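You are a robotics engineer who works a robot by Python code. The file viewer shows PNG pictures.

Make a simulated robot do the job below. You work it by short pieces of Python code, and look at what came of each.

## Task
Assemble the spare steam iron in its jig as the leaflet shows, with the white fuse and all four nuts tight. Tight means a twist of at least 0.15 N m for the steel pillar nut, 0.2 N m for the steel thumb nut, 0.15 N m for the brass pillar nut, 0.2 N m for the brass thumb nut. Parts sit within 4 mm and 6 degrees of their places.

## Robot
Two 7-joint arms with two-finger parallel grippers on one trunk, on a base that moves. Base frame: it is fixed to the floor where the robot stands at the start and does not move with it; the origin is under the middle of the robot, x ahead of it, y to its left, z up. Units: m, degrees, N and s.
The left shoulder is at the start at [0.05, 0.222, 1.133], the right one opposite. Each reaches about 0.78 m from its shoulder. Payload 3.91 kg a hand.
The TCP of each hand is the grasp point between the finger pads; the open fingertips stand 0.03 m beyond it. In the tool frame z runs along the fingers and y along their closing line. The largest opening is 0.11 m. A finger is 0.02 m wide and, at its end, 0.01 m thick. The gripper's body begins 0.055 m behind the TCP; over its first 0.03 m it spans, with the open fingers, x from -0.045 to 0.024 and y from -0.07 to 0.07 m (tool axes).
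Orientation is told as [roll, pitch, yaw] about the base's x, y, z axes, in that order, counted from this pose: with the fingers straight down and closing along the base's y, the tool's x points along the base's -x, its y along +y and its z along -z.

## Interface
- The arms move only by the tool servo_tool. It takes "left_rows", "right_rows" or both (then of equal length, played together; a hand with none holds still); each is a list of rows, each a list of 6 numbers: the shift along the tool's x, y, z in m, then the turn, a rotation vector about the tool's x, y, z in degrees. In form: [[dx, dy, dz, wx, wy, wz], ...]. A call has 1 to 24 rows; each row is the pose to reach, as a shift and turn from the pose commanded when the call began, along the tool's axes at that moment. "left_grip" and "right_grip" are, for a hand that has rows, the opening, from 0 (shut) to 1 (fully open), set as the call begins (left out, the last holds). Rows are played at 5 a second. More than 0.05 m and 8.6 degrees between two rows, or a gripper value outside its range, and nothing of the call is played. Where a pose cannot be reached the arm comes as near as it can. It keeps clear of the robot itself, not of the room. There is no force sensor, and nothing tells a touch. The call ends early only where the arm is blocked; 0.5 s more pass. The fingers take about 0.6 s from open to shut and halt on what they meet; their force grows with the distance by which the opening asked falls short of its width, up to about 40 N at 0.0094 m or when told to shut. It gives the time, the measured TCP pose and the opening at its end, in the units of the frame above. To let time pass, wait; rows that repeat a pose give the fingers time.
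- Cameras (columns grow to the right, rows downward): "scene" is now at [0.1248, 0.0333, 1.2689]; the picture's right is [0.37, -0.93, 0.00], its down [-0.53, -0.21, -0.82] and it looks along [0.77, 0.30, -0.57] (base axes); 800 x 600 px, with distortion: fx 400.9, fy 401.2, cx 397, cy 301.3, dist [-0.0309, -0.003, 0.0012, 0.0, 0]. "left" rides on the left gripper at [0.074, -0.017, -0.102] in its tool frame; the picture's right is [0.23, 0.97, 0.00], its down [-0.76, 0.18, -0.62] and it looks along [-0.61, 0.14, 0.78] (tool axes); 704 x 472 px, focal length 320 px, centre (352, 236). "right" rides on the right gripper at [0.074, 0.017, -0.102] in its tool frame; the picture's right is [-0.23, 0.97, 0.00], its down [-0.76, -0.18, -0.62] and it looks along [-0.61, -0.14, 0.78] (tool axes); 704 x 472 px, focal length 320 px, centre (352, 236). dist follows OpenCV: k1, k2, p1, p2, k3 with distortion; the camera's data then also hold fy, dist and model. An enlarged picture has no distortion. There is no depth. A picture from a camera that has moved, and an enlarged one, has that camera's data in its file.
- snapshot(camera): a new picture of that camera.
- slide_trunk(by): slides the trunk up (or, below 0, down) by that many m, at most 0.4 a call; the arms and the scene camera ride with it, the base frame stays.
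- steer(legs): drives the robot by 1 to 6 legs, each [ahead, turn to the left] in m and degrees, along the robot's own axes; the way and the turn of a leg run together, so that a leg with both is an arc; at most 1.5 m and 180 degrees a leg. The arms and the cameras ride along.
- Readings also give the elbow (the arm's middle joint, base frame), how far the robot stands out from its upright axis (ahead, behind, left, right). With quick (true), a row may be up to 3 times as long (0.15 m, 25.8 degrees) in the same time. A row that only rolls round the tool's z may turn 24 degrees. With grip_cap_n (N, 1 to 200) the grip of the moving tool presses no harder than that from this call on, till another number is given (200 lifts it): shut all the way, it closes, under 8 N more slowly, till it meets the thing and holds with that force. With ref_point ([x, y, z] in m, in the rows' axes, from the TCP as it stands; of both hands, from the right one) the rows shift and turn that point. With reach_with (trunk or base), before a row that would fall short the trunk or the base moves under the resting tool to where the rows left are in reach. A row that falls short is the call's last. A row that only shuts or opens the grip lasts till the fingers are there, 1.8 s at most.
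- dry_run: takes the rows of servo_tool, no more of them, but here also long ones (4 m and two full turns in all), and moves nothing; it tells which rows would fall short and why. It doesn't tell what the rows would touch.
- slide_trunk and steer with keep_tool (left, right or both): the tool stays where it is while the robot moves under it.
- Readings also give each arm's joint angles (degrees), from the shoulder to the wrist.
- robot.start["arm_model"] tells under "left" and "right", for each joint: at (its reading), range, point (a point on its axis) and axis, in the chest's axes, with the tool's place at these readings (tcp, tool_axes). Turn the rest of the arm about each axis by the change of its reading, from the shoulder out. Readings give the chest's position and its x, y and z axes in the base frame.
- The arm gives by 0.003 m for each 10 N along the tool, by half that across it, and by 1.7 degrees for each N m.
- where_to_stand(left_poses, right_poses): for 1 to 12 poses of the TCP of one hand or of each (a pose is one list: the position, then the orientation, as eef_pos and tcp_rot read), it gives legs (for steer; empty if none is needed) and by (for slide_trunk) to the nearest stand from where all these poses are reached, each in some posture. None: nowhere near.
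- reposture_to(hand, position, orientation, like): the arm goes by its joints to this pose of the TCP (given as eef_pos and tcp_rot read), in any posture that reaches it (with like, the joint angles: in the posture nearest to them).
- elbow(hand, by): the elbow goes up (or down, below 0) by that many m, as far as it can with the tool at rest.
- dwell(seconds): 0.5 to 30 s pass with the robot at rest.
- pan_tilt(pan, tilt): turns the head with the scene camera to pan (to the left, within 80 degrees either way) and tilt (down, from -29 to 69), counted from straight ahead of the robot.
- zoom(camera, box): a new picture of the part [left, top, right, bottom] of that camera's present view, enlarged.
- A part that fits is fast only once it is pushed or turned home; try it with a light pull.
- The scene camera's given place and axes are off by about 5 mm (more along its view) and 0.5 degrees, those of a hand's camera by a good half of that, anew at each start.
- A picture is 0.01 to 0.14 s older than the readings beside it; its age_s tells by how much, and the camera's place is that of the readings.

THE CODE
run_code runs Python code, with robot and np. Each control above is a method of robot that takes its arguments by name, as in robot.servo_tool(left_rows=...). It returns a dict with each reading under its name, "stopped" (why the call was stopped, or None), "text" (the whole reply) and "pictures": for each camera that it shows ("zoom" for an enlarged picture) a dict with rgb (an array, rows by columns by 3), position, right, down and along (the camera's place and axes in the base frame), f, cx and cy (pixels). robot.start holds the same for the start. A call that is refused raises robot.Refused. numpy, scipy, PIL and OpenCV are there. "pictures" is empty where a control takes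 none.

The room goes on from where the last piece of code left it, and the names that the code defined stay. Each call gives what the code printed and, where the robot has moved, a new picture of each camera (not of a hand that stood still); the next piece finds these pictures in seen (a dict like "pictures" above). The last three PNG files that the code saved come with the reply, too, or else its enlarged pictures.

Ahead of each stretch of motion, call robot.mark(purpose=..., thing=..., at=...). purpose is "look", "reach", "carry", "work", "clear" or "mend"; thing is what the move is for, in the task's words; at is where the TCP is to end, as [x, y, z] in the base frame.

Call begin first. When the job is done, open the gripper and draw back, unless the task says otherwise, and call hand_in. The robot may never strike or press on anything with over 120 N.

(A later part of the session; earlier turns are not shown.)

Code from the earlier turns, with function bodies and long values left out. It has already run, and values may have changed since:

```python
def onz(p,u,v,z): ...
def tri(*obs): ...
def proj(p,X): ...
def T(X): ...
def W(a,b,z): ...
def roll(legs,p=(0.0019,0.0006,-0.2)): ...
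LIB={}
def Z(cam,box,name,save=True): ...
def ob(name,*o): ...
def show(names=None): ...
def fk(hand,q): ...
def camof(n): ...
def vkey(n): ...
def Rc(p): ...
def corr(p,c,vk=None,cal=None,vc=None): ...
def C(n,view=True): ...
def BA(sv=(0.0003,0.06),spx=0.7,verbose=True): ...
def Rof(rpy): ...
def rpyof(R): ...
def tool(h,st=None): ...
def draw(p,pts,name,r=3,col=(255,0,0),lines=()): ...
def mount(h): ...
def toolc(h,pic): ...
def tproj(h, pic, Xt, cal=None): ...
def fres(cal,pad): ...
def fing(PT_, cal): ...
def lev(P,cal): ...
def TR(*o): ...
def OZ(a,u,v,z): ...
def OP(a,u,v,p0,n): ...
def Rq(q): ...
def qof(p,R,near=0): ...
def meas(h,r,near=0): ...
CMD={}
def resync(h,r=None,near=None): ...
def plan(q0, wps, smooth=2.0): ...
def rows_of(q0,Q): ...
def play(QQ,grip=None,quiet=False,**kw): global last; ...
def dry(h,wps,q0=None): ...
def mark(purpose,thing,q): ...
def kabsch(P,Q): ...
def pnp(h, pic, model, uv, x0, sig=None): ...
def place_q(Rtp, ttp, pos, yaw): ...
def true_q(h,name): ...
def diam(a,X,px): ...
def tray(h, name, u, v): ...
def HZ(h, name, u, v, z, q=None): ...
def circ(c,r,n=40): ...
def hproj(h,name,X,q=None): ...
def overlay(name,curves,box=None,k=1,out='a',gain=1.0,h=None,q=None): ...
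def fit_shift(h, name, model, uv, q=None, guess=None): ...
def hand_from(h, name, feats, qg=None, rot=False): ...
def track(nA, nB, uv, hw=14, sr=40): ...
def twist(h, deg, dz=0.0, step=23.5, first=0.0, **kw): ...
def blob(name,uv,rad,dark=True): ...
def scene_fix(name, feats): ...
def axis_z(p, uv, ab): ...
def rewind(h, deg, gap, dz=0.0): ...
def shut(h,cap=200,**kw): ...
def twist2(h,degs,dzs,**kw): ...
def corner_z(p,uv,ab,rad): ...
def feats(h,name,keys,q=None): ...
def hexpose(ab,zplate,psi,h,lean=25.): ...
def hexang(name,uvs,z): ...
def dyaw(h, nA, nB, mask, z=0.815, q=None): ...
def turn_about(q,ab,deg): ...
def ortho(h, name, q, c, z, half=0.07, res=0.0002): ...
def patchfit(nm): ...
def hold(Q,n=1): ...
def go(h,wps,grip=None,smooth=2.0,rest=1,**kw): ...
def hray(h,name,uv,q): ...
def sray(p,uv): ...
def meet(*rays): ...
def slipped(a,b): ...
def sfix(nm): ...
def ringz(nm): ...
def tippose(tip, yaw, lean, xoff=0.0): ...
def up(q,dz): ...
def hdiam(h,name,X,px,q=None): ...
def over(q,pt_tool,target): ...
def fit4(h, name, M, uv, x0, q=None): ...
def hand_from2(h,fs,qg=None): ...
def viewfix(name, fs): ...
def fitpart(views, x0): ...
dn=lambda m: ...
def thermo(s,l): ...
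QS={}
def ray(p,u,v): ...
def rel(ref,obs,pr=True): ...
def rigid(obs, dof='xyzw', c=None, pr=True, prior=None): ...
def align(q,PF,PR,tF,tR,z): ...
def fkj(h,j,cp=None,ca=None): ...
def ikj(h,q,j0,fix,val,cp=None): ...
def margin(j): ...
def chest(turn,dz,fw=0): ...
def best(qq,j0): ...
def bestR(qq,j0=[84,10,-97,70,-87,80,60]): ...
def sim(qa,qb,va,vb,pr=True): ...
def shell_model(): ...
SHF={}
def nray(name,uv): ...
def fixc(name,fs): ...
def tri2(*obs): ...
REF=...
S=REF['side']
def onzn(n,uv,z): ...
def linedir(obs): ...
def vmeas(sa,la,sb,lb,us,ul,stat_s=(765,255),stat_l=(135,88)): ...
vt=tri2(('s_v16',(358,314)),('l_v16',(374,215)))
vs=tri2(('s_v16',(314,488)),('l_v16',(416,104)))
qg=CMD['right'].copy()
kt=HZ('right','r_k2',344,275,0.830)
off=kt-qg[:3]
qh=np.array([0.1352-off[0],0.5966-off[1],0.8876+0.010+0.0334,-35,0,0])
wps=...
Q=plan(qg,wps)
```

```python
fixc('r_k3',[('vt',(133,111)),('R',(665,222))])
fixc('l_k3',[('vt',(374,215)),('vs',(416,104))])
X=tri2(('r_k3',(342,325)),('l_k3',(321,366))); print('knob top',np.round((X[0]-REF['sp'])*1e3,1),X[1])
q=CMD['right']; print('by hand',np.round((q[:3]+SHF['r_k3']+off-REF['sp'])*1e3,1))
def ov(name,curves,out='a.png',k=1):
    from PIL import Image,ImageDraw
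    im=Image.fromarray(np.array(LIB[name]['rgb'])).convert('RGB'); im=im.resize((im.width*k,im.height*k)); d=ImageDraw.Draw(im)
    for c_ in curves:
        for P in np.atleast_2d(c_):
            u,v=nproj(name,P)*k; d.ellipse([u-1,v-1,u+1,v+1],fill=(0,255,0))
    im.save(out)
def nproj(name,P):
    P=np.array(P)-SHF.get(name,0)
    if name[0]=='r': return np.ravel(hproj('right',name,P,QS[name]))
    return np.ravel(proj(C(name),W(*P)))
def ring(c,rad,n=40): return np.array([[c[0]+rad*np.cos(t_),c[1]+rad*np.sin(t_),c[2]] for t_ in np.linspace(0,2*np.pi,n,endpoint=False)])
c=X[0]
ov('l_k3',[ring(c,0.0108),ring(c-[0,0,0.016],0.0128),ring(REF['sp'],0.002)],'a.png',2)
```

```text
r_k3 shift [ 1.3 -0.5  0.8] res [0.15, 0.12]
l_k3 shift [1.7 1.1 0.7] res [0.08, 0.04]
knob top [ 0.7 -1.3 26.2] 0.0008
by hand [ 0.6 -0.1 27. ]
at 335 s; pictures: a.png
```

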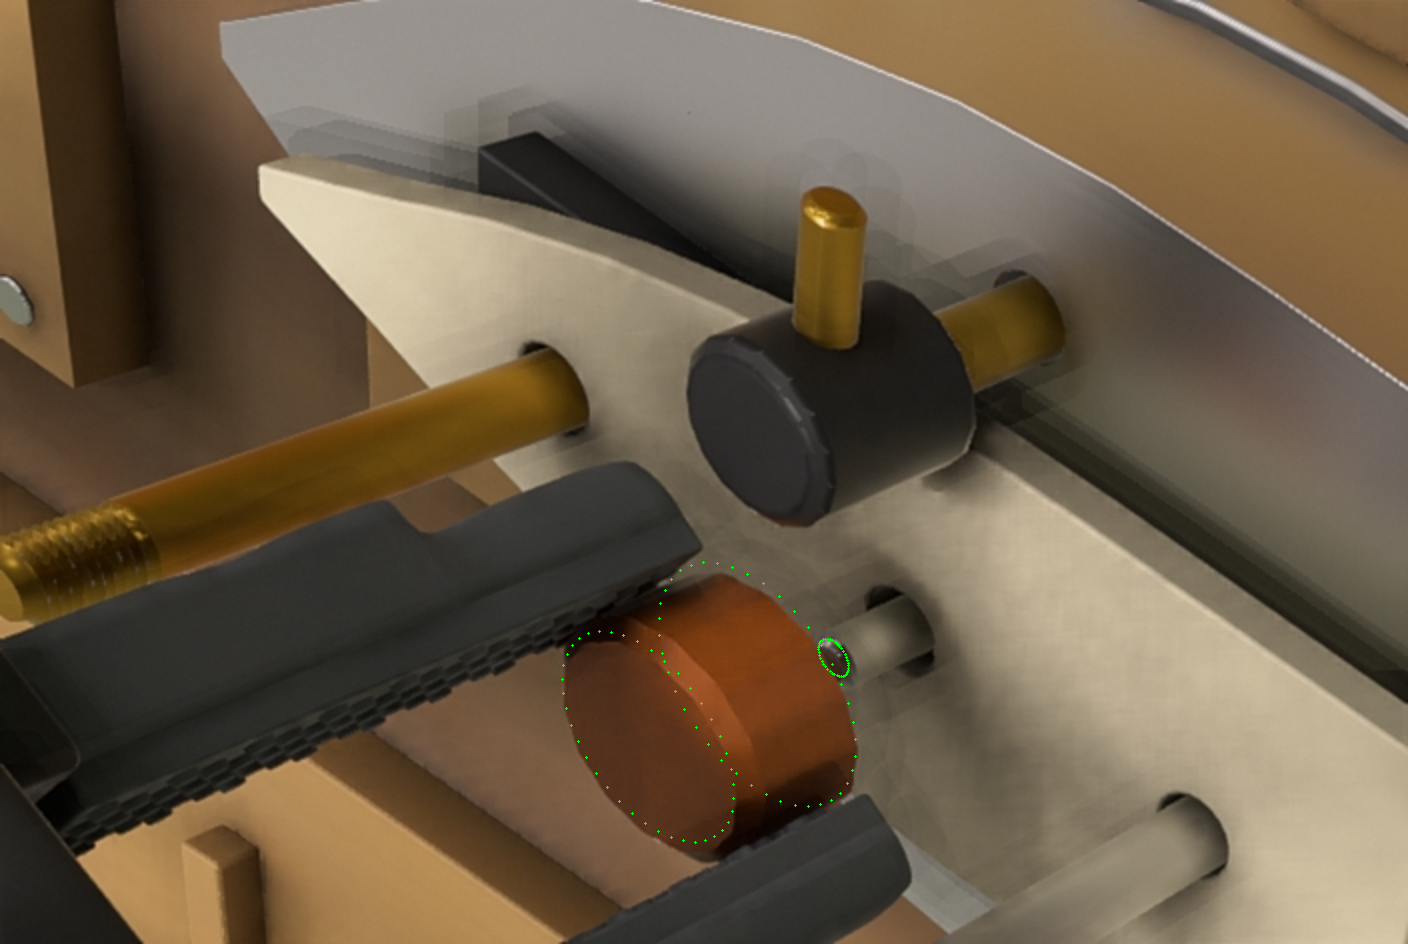

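```python
fixc('s_k3',[('vt',(365,408)),('vs',(320,583)),('F',(714,62))])
c=REF['sp']+np.array([0.0007,-0.0003,0.0268])
cv=[ring(c,0.0108),ring(c-[0,0,0.002],0.0128),ring(c-[0,0,0.016],0.0128),ring(REF['sp']-[0,0,0.0116],0.003)]
ov('l_k3',cv,'a.png',2); ov('s_k3',cv,'b.png',2); ov('r_k3',cv,'c.png',2)
```

```text
s_k3 shift [1.  0.3 0. ] res [0.18, 0.22, 0.1]
at 335 s; pictures: a.png, b.png, c.png
```

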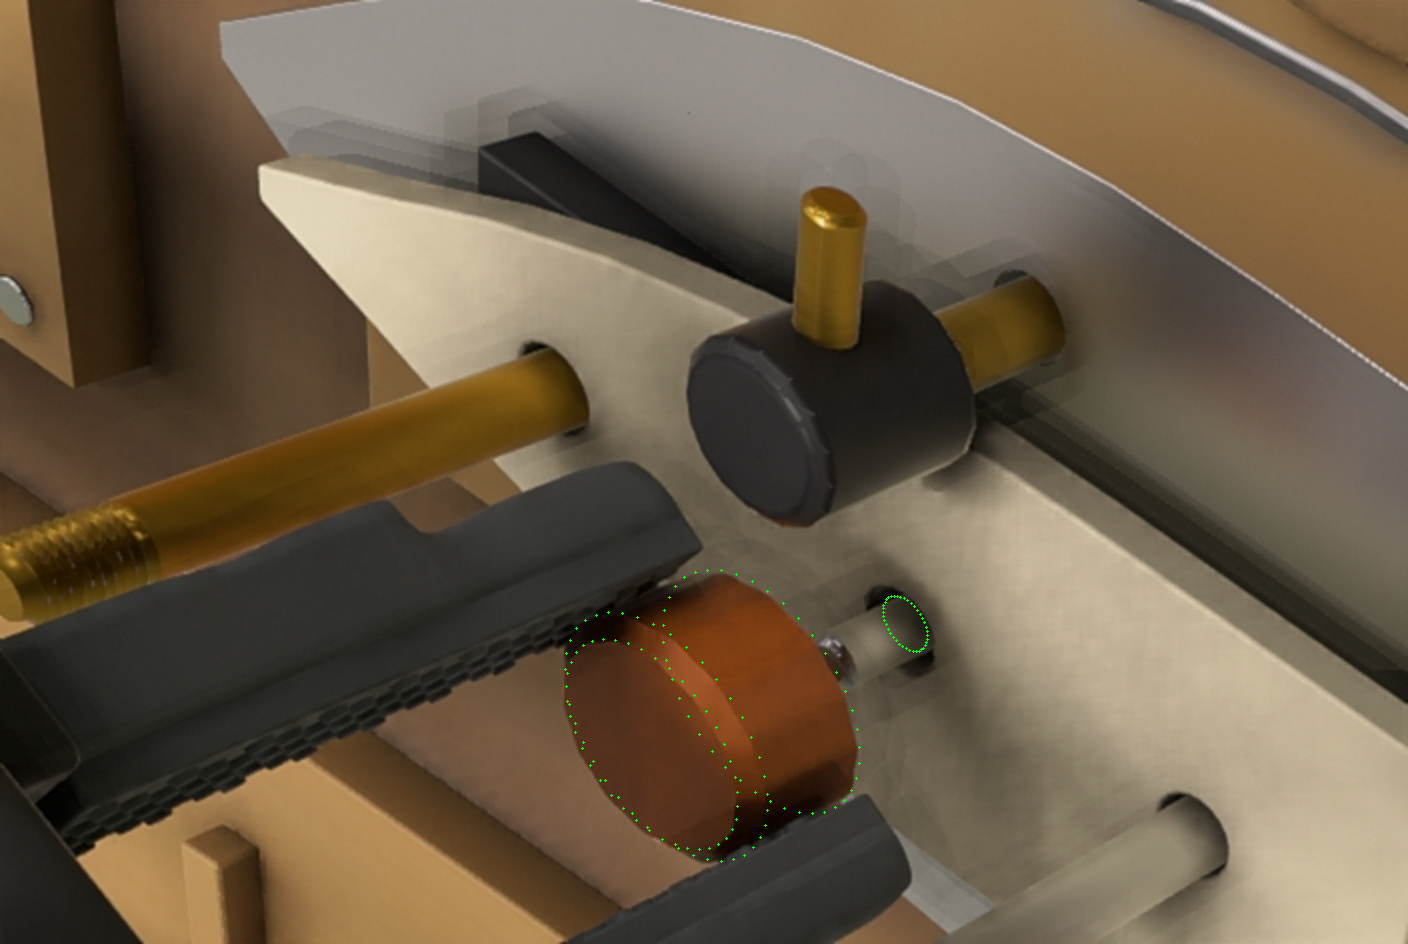

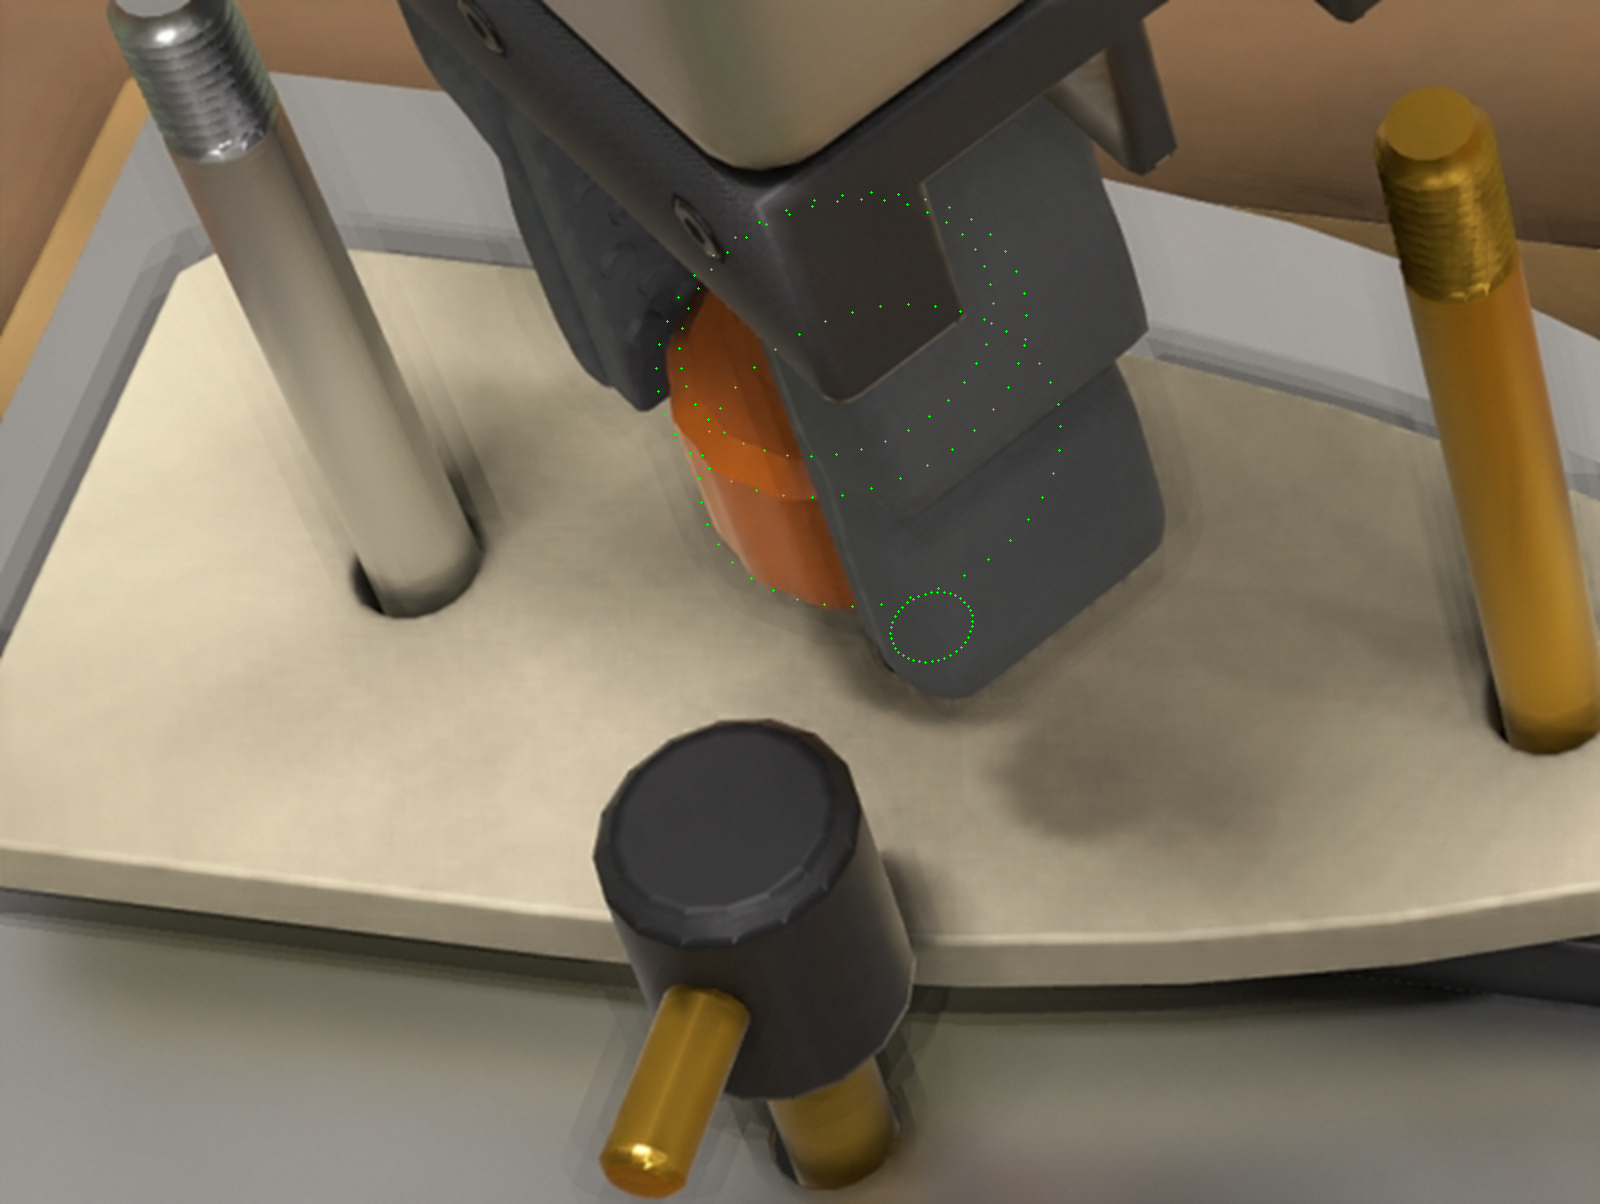

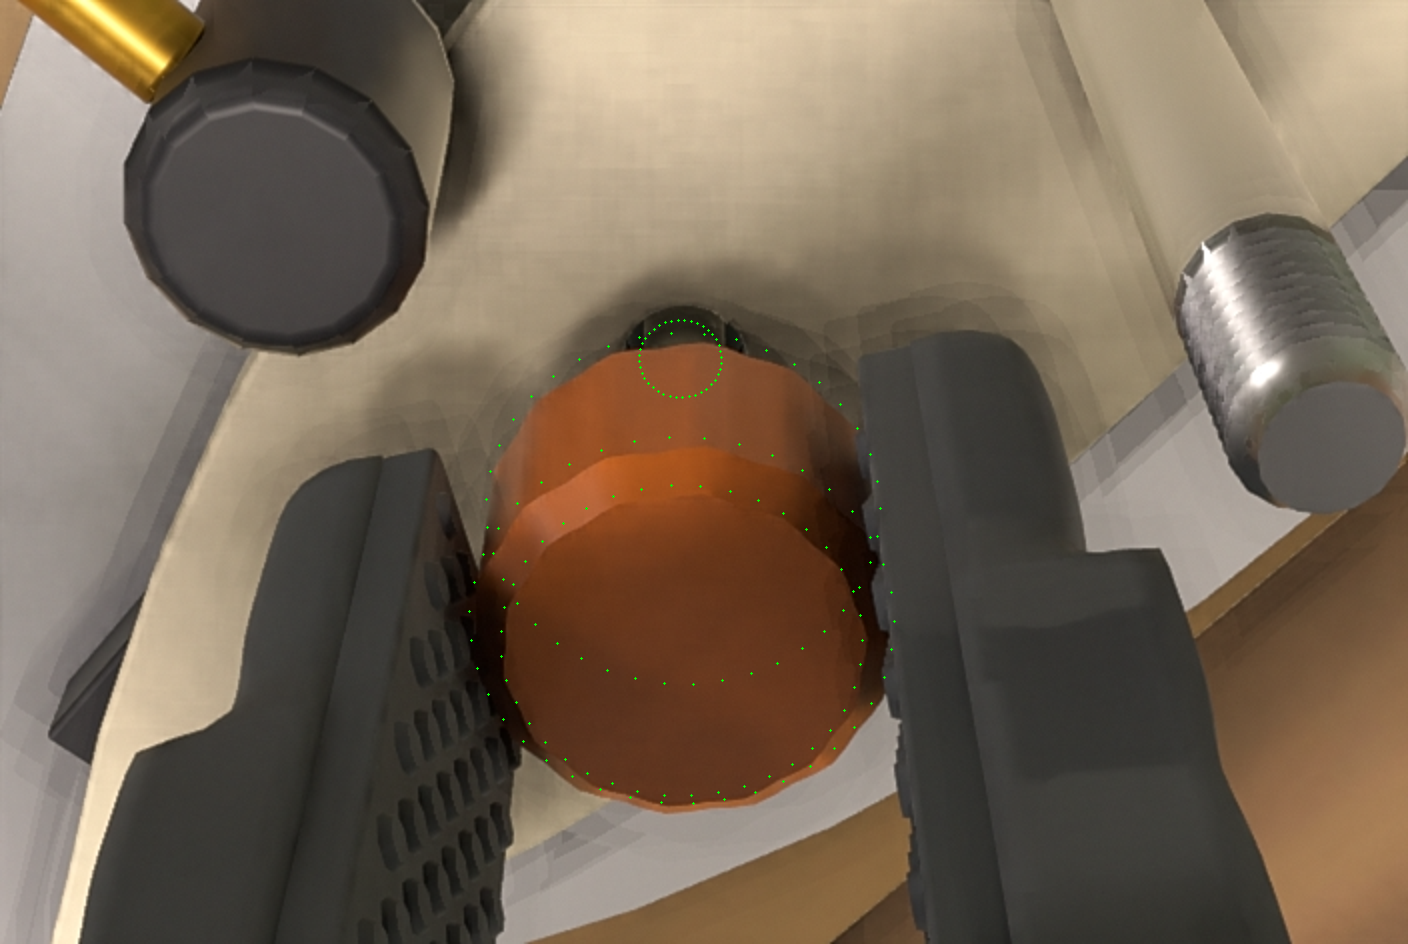

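```python
q3_=CMD['right'].copy(); KN=REF['sp']+np.array([0.00115,-0.0007,0.0268])-(q3_[:3]+SHF['r_k3'])
q0=q3_.copy(); q0[0]-=0.0009; q0[1]+=0.0005
qd=up(q0,-0.0085)
mark('carry','orange knob',qd)
r=go('right',[(up(q0,-0.003),0.003),(qd,0.004)],rest=1,smooth=0.5)
Z('right',[262,110,462,240],'r_k4'); QS['r_k4']=CMD['right'].copy()
print(nproj('r_k4',REF['vt']),nproj('r_k4',REF['R']))
```

```text
t=335.8 right cmd [  0.134    0.5969   0.9225 -35.       0.       0.    ] err mm [ 1.3 -1.1 -0.4] deg [-0.2   0.08 -0.06] gap 0.0247 j [87.4, -2.8, -96.9, 83.8, -91.8, 83.0, -46.0]
[103.1281 166.1378] [653.803  301.0097]
at 336 s; pictures: scene, right, r_k4.png
```

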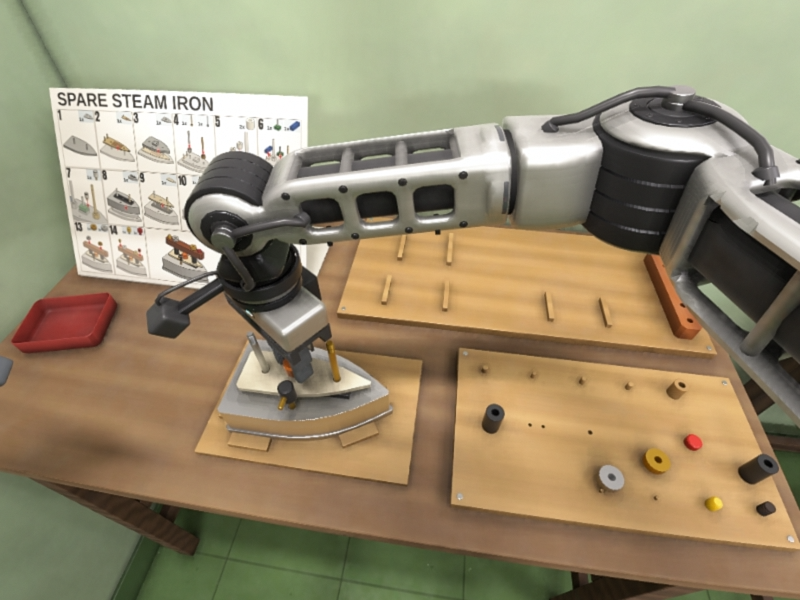

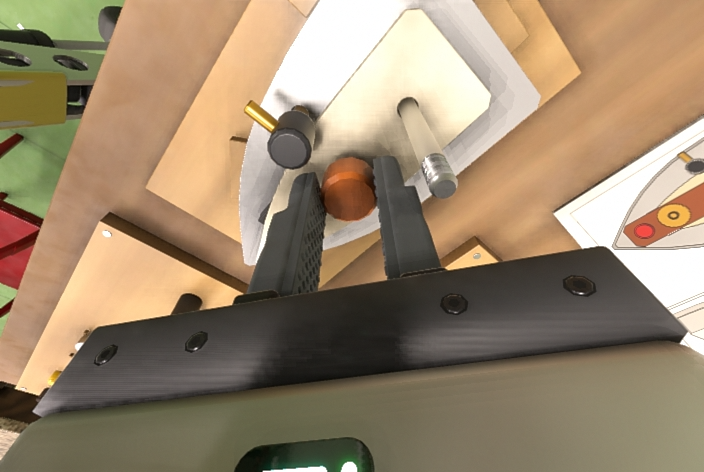

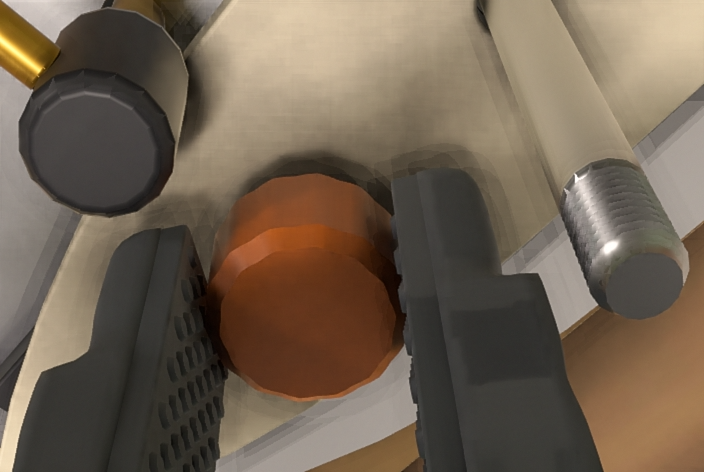

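```python
fixc('r_k4',[('vt',(94,151)),('R',(644,285))])
print('knob top rel',np.round((CMD['right'][:3]+SHF['r_k4']+KN-REF['sp'])*1e3,2))
```

```text
r_k4 shift [ 1.7 -0.5  0.3] res [0.21, 0.18]
knob top rel [ 0.62 -0.19 17.79]
at 336 s; pictures: none, as the robot has not moved
```

```python
q0=CMD['right'].copy(); q0[0]-=0.0004; q0[1]+=0.0001
qd=up(q0,-0.007)
mark('work','orange knob',qd)
r=go('right',[(up(q0,-0.001),0.002),(qd,0.002)],rest=1,smooth=0.5,grip_cap_n=35)
Z('right',[262,110,462,240],'r_k5'); QS['r_k5']=CMD['right'].copy()
Z('left',[130,25,270,125],'l_k5')
def autofix(name,prev,keys,hw=25,sr=60):
    fs=[]
    for k in keys:
        u0=nproj(prev,REF[k]); u1,c_=track(prev,name,tuple(np.round(u0)),hw=hw,sr=sr); fs.append((k,u1+u0-np.round(u0))); print(k,np.round(u1),round(c_,2),end='; ')
    fixc(name,fs)
autofix('r_k5','r_k4',['vt','R'],hw=50,sr=90)
print('knob top rel',np.round((CMD['right'][:3]+SHF['r_k5']+KN-REF['sp'])*1e3,2))
```

```text
t=337.1 right cmd [  0.1336   0.597    0.9155 -35.       0.       0.    ] err mm [ 1.1 -1.3  1.1] deg [-0.2   0.16 -0.12] gap 0.0247 j [86.9, -2.9, -97.4, 83.4, -92.2, 82.4, -46.2]
vt [ 84. 178.] 0.93; R [653. 326.] 0.75; r_k5 shift [1.9 0.2 2.1] res [0.05, 0.07]
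knob top rel [ 0.49  0.59 12.54]
at 337 s; pictures: scene, right, r_k5.png, l_k5.png
```

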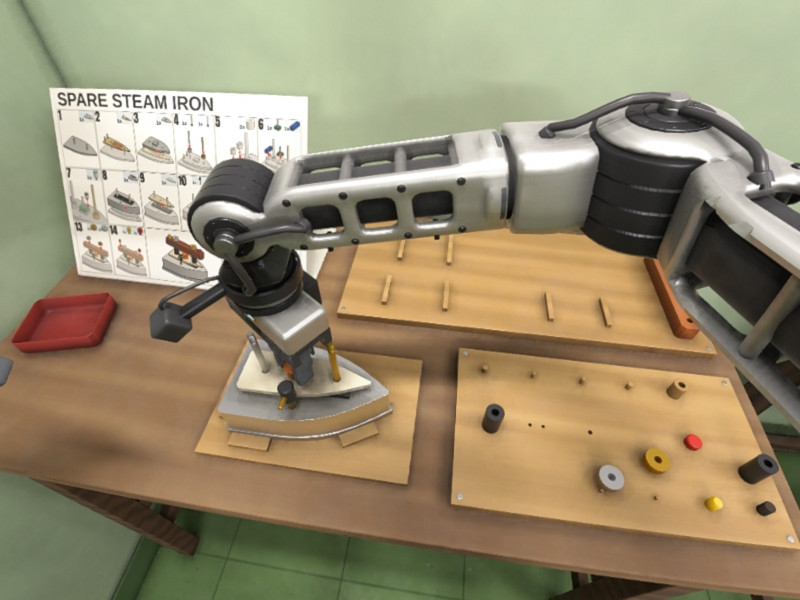

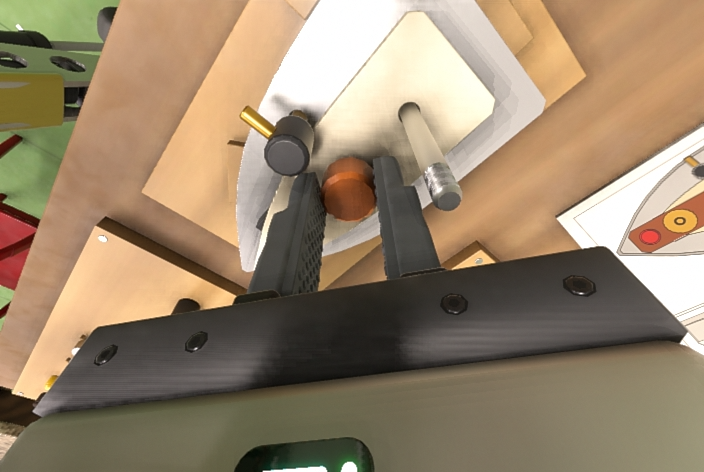

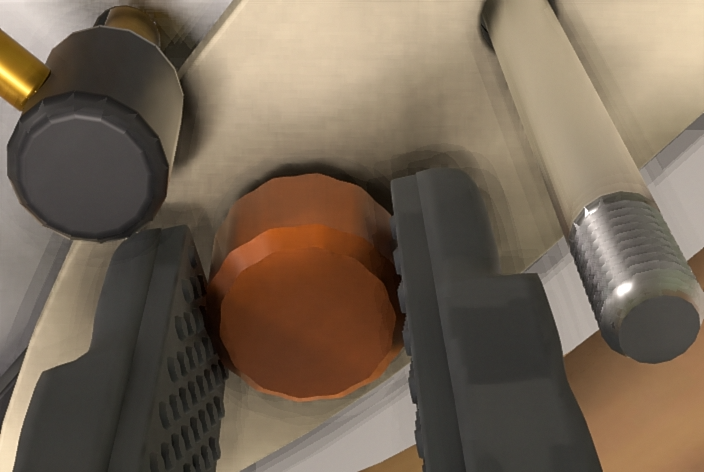

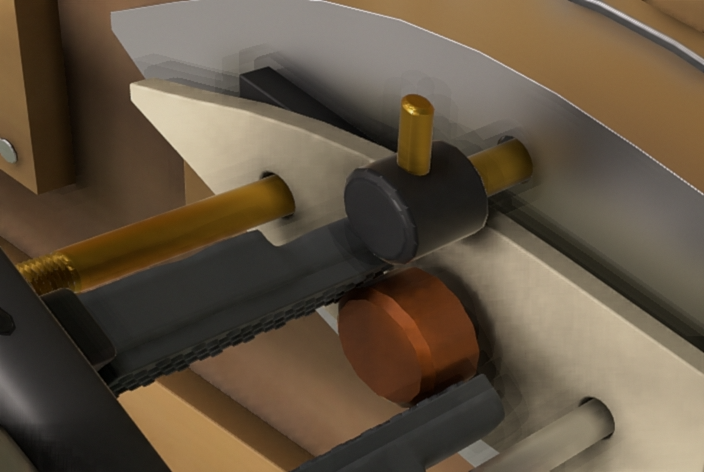

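```python
qd=up(CMD['right'],-0.009)
mark('work','orange knob',qd)
r=go('right',[(qd,0.002)],rest=2,smooth=0.5)
Z('right',[262,130,462,260],'r_k6'); QS['r_k6']=CMD['right'].copy()
Z('left',[130,25,270,125],'l_k6')
print(nproj('r_k6',REF['vt']),nproj('r_k6',REF['R']))
u1=track('l_k5','l_k6',(378,350),hw=40,sr=60); print(u1, track('l_k5','l_k6',(374,215),hw=30,sr=20))
fixc('l_k5',[('vt',(374,215)),('vs',(416,104))]); fixc('l_k6',[('vt',(374,215)),('vs',(416,104))])
def zon(n,uv,ab):
    o,d=nray(n,uv); t_=((np.array(ab)-o[:2])@d[:2])/(d[:2]@d[:2]); X=o+t_*d; return X[2],np.round((X[:2]-ab)*1e3,1)
print(zon('l_k5',(378,350),REF['sp'][:2]),zon('l_k6',u1[0],REF['sp'][:2]))
```

```text
t=338.6 right cmd [  0.1336   0.597    0.9065 -35.       0.       0.    ] err mm [ 0.8 -0.9  4. ] deg [-0.2   0.22 -0.03] gap 0.0247 j [86.2, -3.1, -97.9, 83.0, -92.7, 81.9, -46.3]
[ 82.9947 164.0222] [712.2379 356.9982]
(array([401.3101, 339.6683]), 0.6913631558418274) (array([374.9164, 216.2832]), 0.9756832122802734)
l_k5 shift [1.8 1.2 0.7] res [0.08, 0.04]
l_k6 shift [2.1 1.4 0.7] res [0.08, 0.04]
(np.float64(0.8999987751001656), array([0.3, 0.3])) (np.float64(0.8929984931725463), array([0.4, 0.4]))
at 339 s; pictures: scene, right, r_k6.png, l_k6.png
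```

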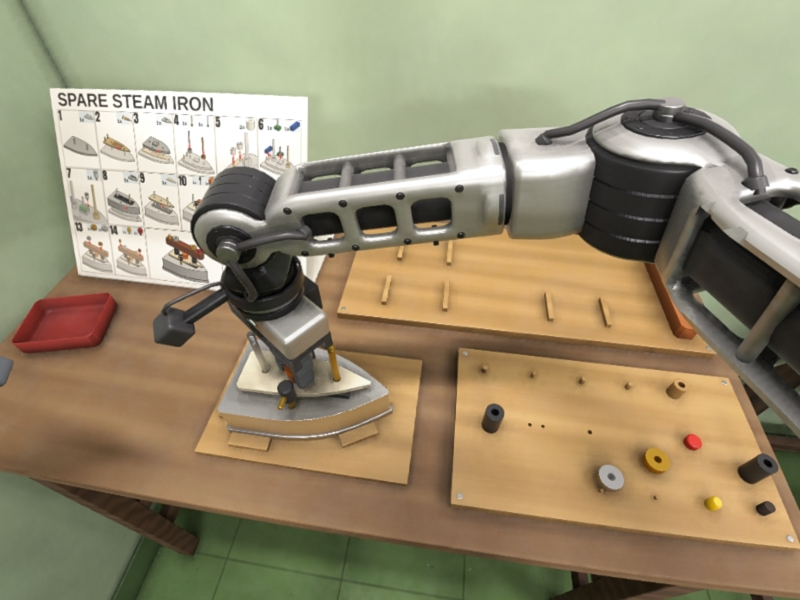

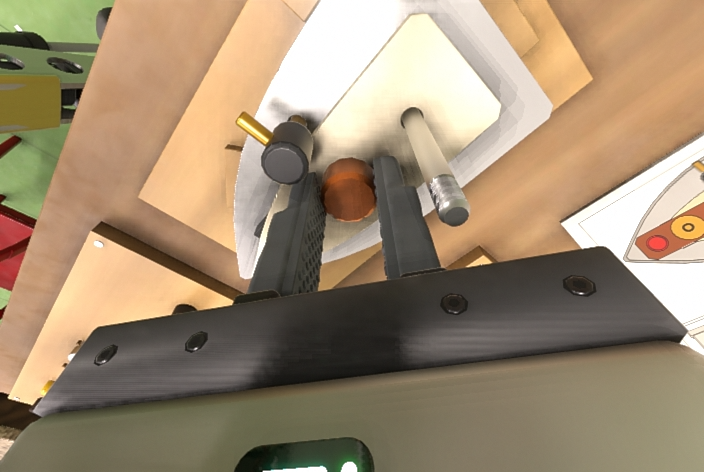

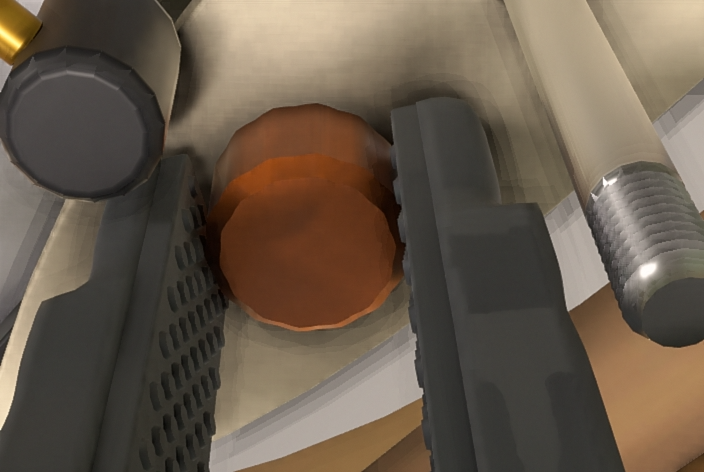

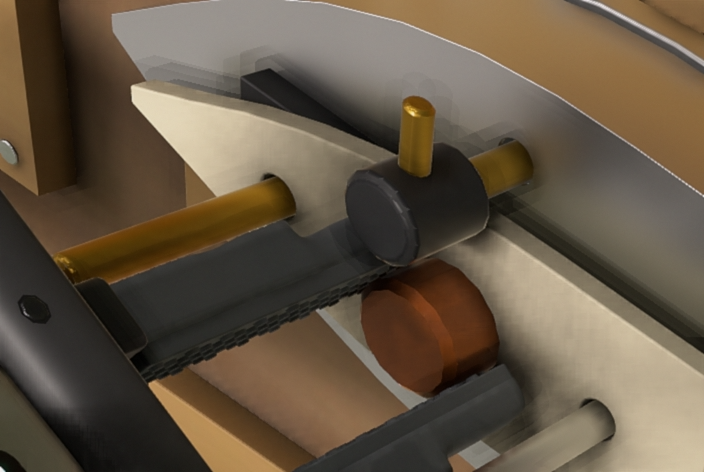

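```python
qd=up(CMD['right'],-0.002)
r=go('right',[(qd,0.002)],rest=1,smooth=0.5)
Z('left',[130,25,270,125],'l_k7',save=False)
print(track('l_k6','l_k7',(440,320),hw=40,sr=20)[0]-(440,320), track('l_k6','l_k7',(380,200),hw=30,sr=20)[0]-(380,200))
Z('scene',[460,390,530,442],'s_sa')
```

```text
t=339.3 right cmd [  0.1336   0.597    0.9045 -35.       0.       0.    ] err mm [ 0.7 -0.9  6. ] deg [-0.2   0.08 -0.06] gap 0.0247 j [86.2, -3.1, -97.9, 83.1, -92.9, 81.9, -46.1]
[ 1.247  -0.3745] [ 1.1901 -0.229 ]
at 339 s; pictures: scene, s_sa.png
```

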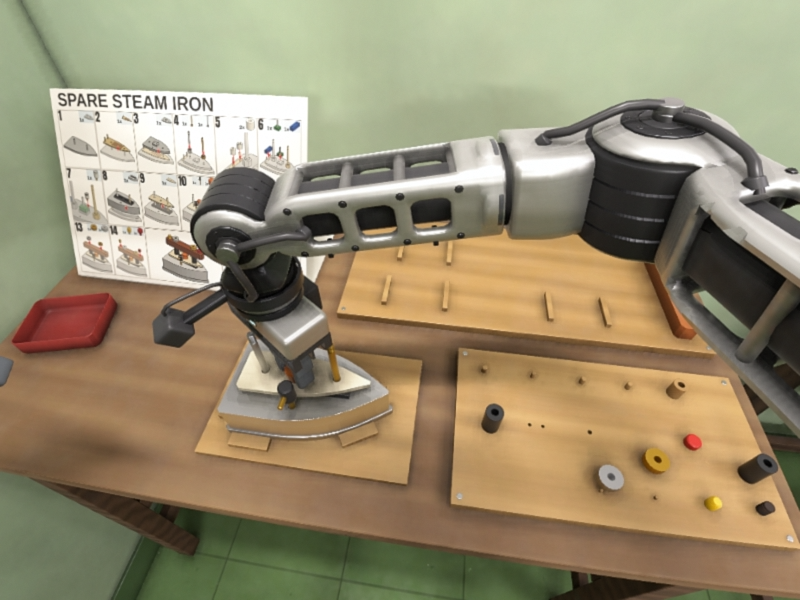

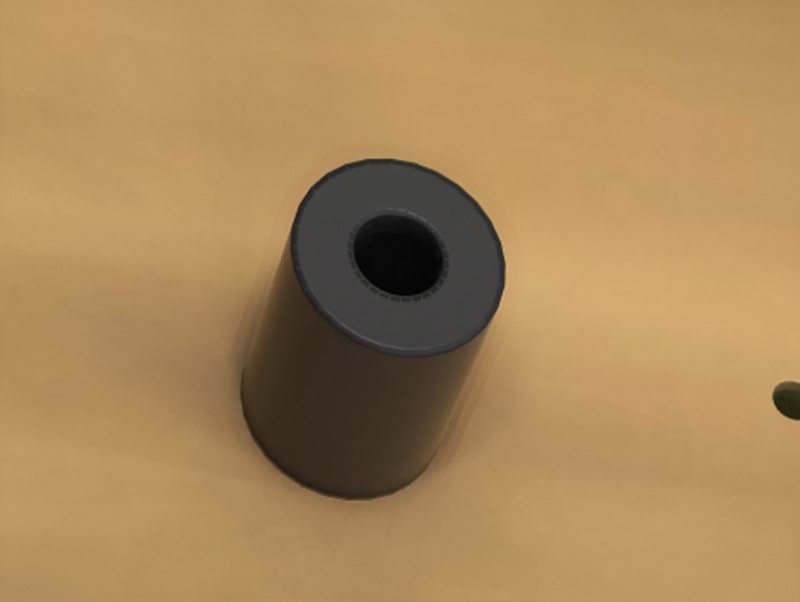

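```python
print(np.round(OZ('s_sa',399,255,0.8496),4))
q0=CMD['right'].copy()
qs=np.array([0.1326,0.3622,0.8496+0.03+0.007,-35,0,0])
mark('clear','orange knob',up(q0,0.09))
go('right',[(up(q0,0.006),0.006)],rest=0,smooth=0.5)
w=[(up(q0,0.008),0.002),(up(q0,0.03),0.015),(np.array([0.1336,0.595,0.985,-35,0,0]),0.035),(np.array([0.1336,0.56,0.997,-35,0,0]),0.035),(np.array([0.133,0.49,0.99,-35,0,0]),0.045),(up(qs,0.04)+np.array([0,0.015,0,0,0,0]),0.045),(qs,0.02)]
Q=plan(CMD['right'],w); print(np.round(Q[:,:3],3))
mark('reach','black spacer',qs)
r=play({'right':hold(Q)},grip={'right':0.034},grip_cap_n=200)
Z('right',[252,100,452,270],'r_a1'); QS['r_a1']=CMD['right'].copy()
Z('scene',[230,320,350,410],'s_a1')
Z('left',[100,25,280,155],'l_a1')
```

```text
[0.1326 0.3613 0.8496]
t=339.9 right cmd [  0.1336   0.597    0.9105 -35.       0.       0.    ] err mm [ 0.8 -1.   0.5] deg [-0.2   0.11 -0.2 ] gap 0.0247 j [86.3, -2.8, -97.9, 83.6, -92.8, 81.8, -46.0]
[[0.134 0.597 0.911]
 [0.134 0.597 0.915]
 [0.134 0.597 0.927]
 [0.134 0.596 0.951]
 [0.134 0.588 0.977]
 [0.134 0.563 0.992]
 [0.133 0.524 0.993]
 [0.133 0.483 0.982]
 [0.133 0.444 0.964]
 [0.133 0.407 0.943]
 [0.133 0.381 0.923]
 [0.133 0.369 0.904]
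 [0.133 0.364 0.891]
 [0.133 0.362 0.887]]
t=343.2 right cmd [  0.1326   0.3622   0.8866 -35.       0.       0.    ] err mm [-0.3 -1.1  2. ] deg [-0.2   0.11 -0.2 ] gap 0.0337 j [83.0, 43.3, -101.1, 124.9, -103.4, 79.9, -49.6]
at 343 s; pictures: scene, right, r_a1.png, s_a1.png, l_a1.png
```

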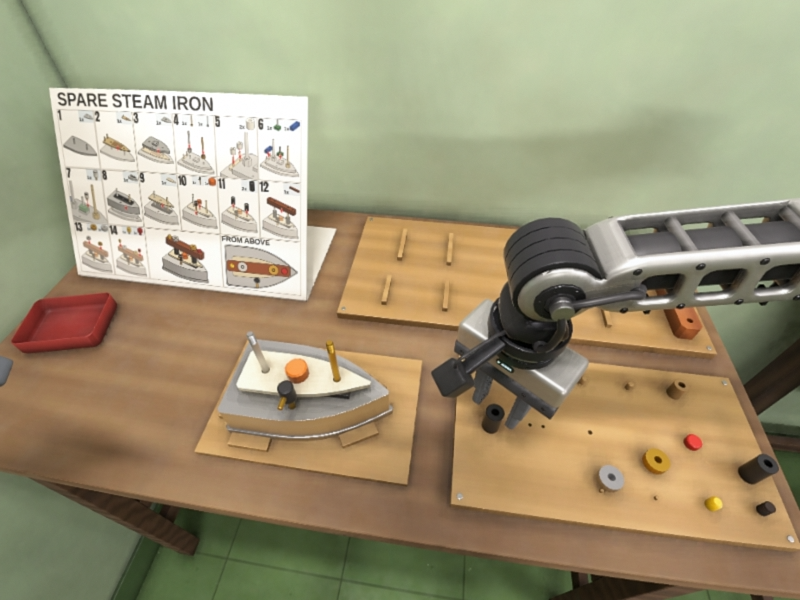

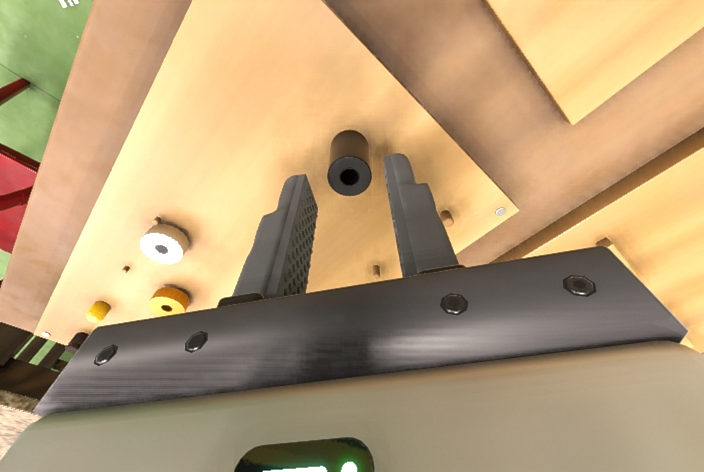

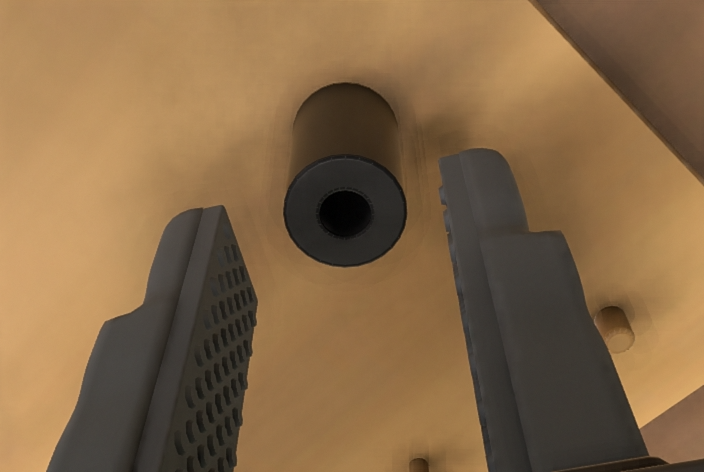

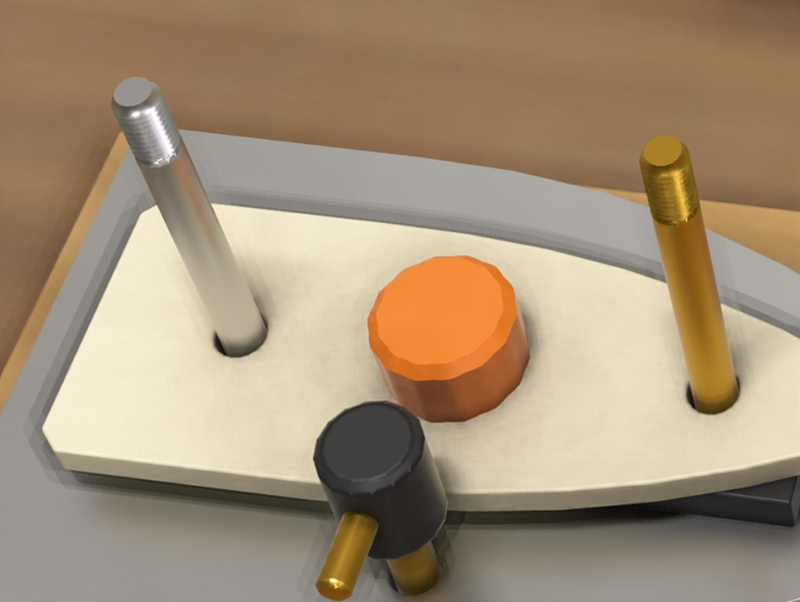

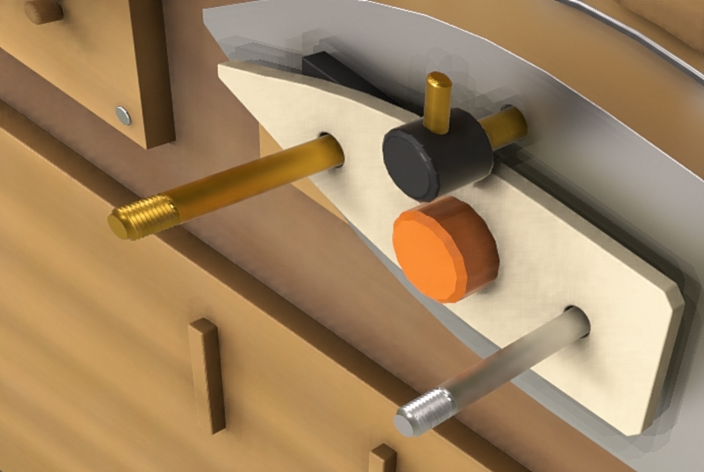

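```python
fixc('s_a1',[('R',(132,91)),('F',(662,151)),('vt',(369,440))]); fixc('l_a1',[('R',(403,425)),('F',(117,226)),('vt',(405,166))])
REF['kt']=tri2(('s_a1',(442,311)),('l_a1',(425,256)))[0]; print(np.round((REF['kt']-REF['sp'])*1e3,1))
c=HZ('right','r_a1',345,213,0.8496); print(np.round(c,4),hdiam('right','r_a1',c,123),hdiam('right','r_a1',c,51))
qg=np.array([c[0],c[1],0.8655,-35,0,0])
mark('reach','black spacer',qg)
r=go('right',[(qg,0.009)],grip=0.032,rest=1)
r=shut('right',20)
Z('right',[252,100,452,270],'r_a2'); QS['r_a2']=CMD['right'].copy()
qh=np.array([0.1352,0.6364,0.9472+0.007+0.0517,-35,0,0])
wps=[(up(qg,0.018),0.009),(up(qg,0.06)+np.array([0,0.005,0,0,0,0]),0.03),(np.array([0.134,0.48,1.012,-35,0,0]),0.045),(np.array([qh[0],qh[1]-0.03,1.022,-35,0,0]),0.04),(up(qh,0.008),0.02),(qh,0.006)]
Q=plan(qg,wps); print(np.round(Q[-10:,:3],3))
dry('right',wps)
```

```text
s_a1 shift [ 0.8 -0.   0.2] res [0.02, 0.05, 0.08]
l_a1 shift [ 0.1  0.9 -0.8] res [0.43, 0.21, 0.32]
[-0.  -0.8  4.1]
[0.1327 0.3627 0.8496] 0.021295639872792912 0.00882989945945072
t=344.5 right cmd [  0.1327   0.3627   0.8655 -35.       0.       0.    ] err mm [ 1.5 -0.8  1. ] deg [-0.2   0.11 -0.2 ] gap 0.0322 j [82.6, 42.1, -105.0, 123.0, -105.8, 76.4, -49.4]
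t=345.6 right cmd [  0.1327   0.3627   0.8655 -35.       0.       0.    ] err mm [ 1.5 -0.8  1. ] deg [-0.2   0.11 -0.2 ] gap 0.0204 j [82.6, 42.1, -105.0, 123.0, -105.8, 76.4, -49.4]
[[0.133 0.419 0.965]
 [0.134 0.454 0.991]
 [0.134 0.49  1.009]
 [0.134 0.528 1.016]
 [0.135 0.567 1.019]
 [0.135 0.601 1.02 ]
 [0.135 0.624 1.017]
 [0.135 0.634 1.012]
 [0.135 0.636 1.007]
 [0.135 0.636 1.006]]
15 rows; every row is in reach
at 346 s; pictures: scene, right, r_a2.png
```

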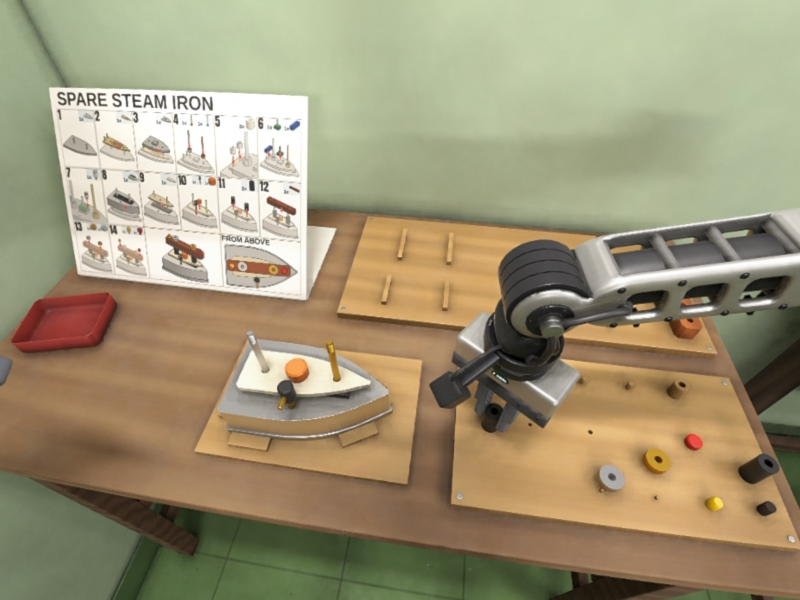

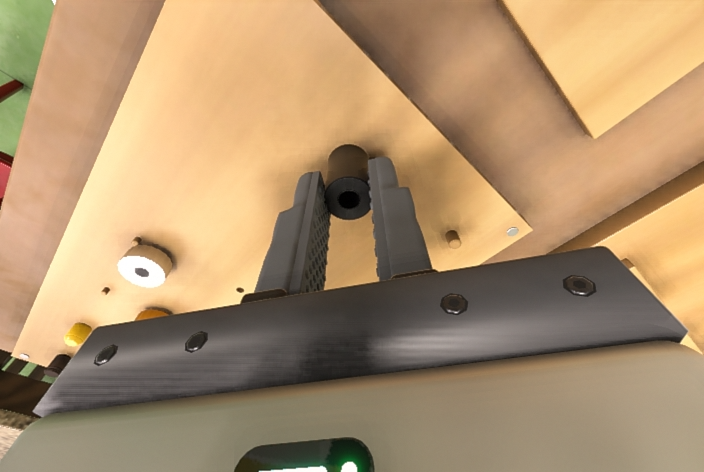

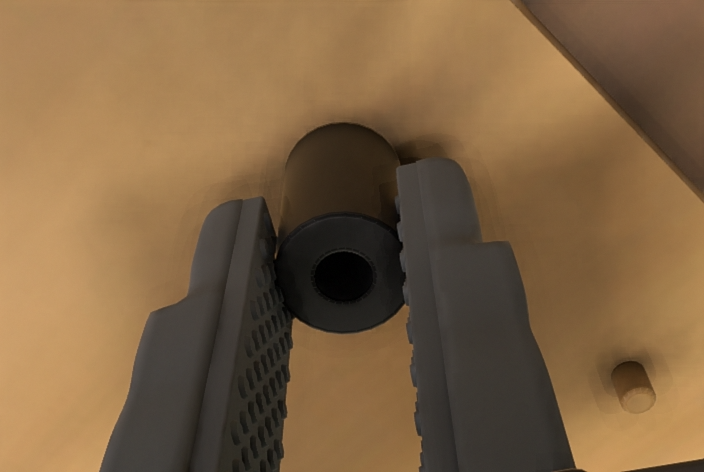

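```python
st=HZ('right','r_a2',344,275,0.8496); SPT=st-qg[:3]; print(np.round(SPT,4))
mark('carry','black spacer',qh)
r=go('right',wps,rest=1)
Z('right',[222,40,482,240],'r_a3'); QS['r_a3']=CMD['right'].copy()
Z('scene',[205,295,345,400],'s_a3')
Z('left',[100,75,280,195],'l_a3')
```

```text
[-0.0002  0.0008 -0.0159]
t=349.0 right cmd [  0.1352   0.6364   1.0059 -35.       0.       0.    ] err mm [ 1.6 -1.7  1.3] deg [-0.2   0.11 -0.2 ] gap 0.0204 j [95.6, -10.3, -90.1, 72.8, -84.4, 90.4, -49.8]
at 349 s; pictures: scene, right, r_a3.png, s_a3.png, l_a3.png
```

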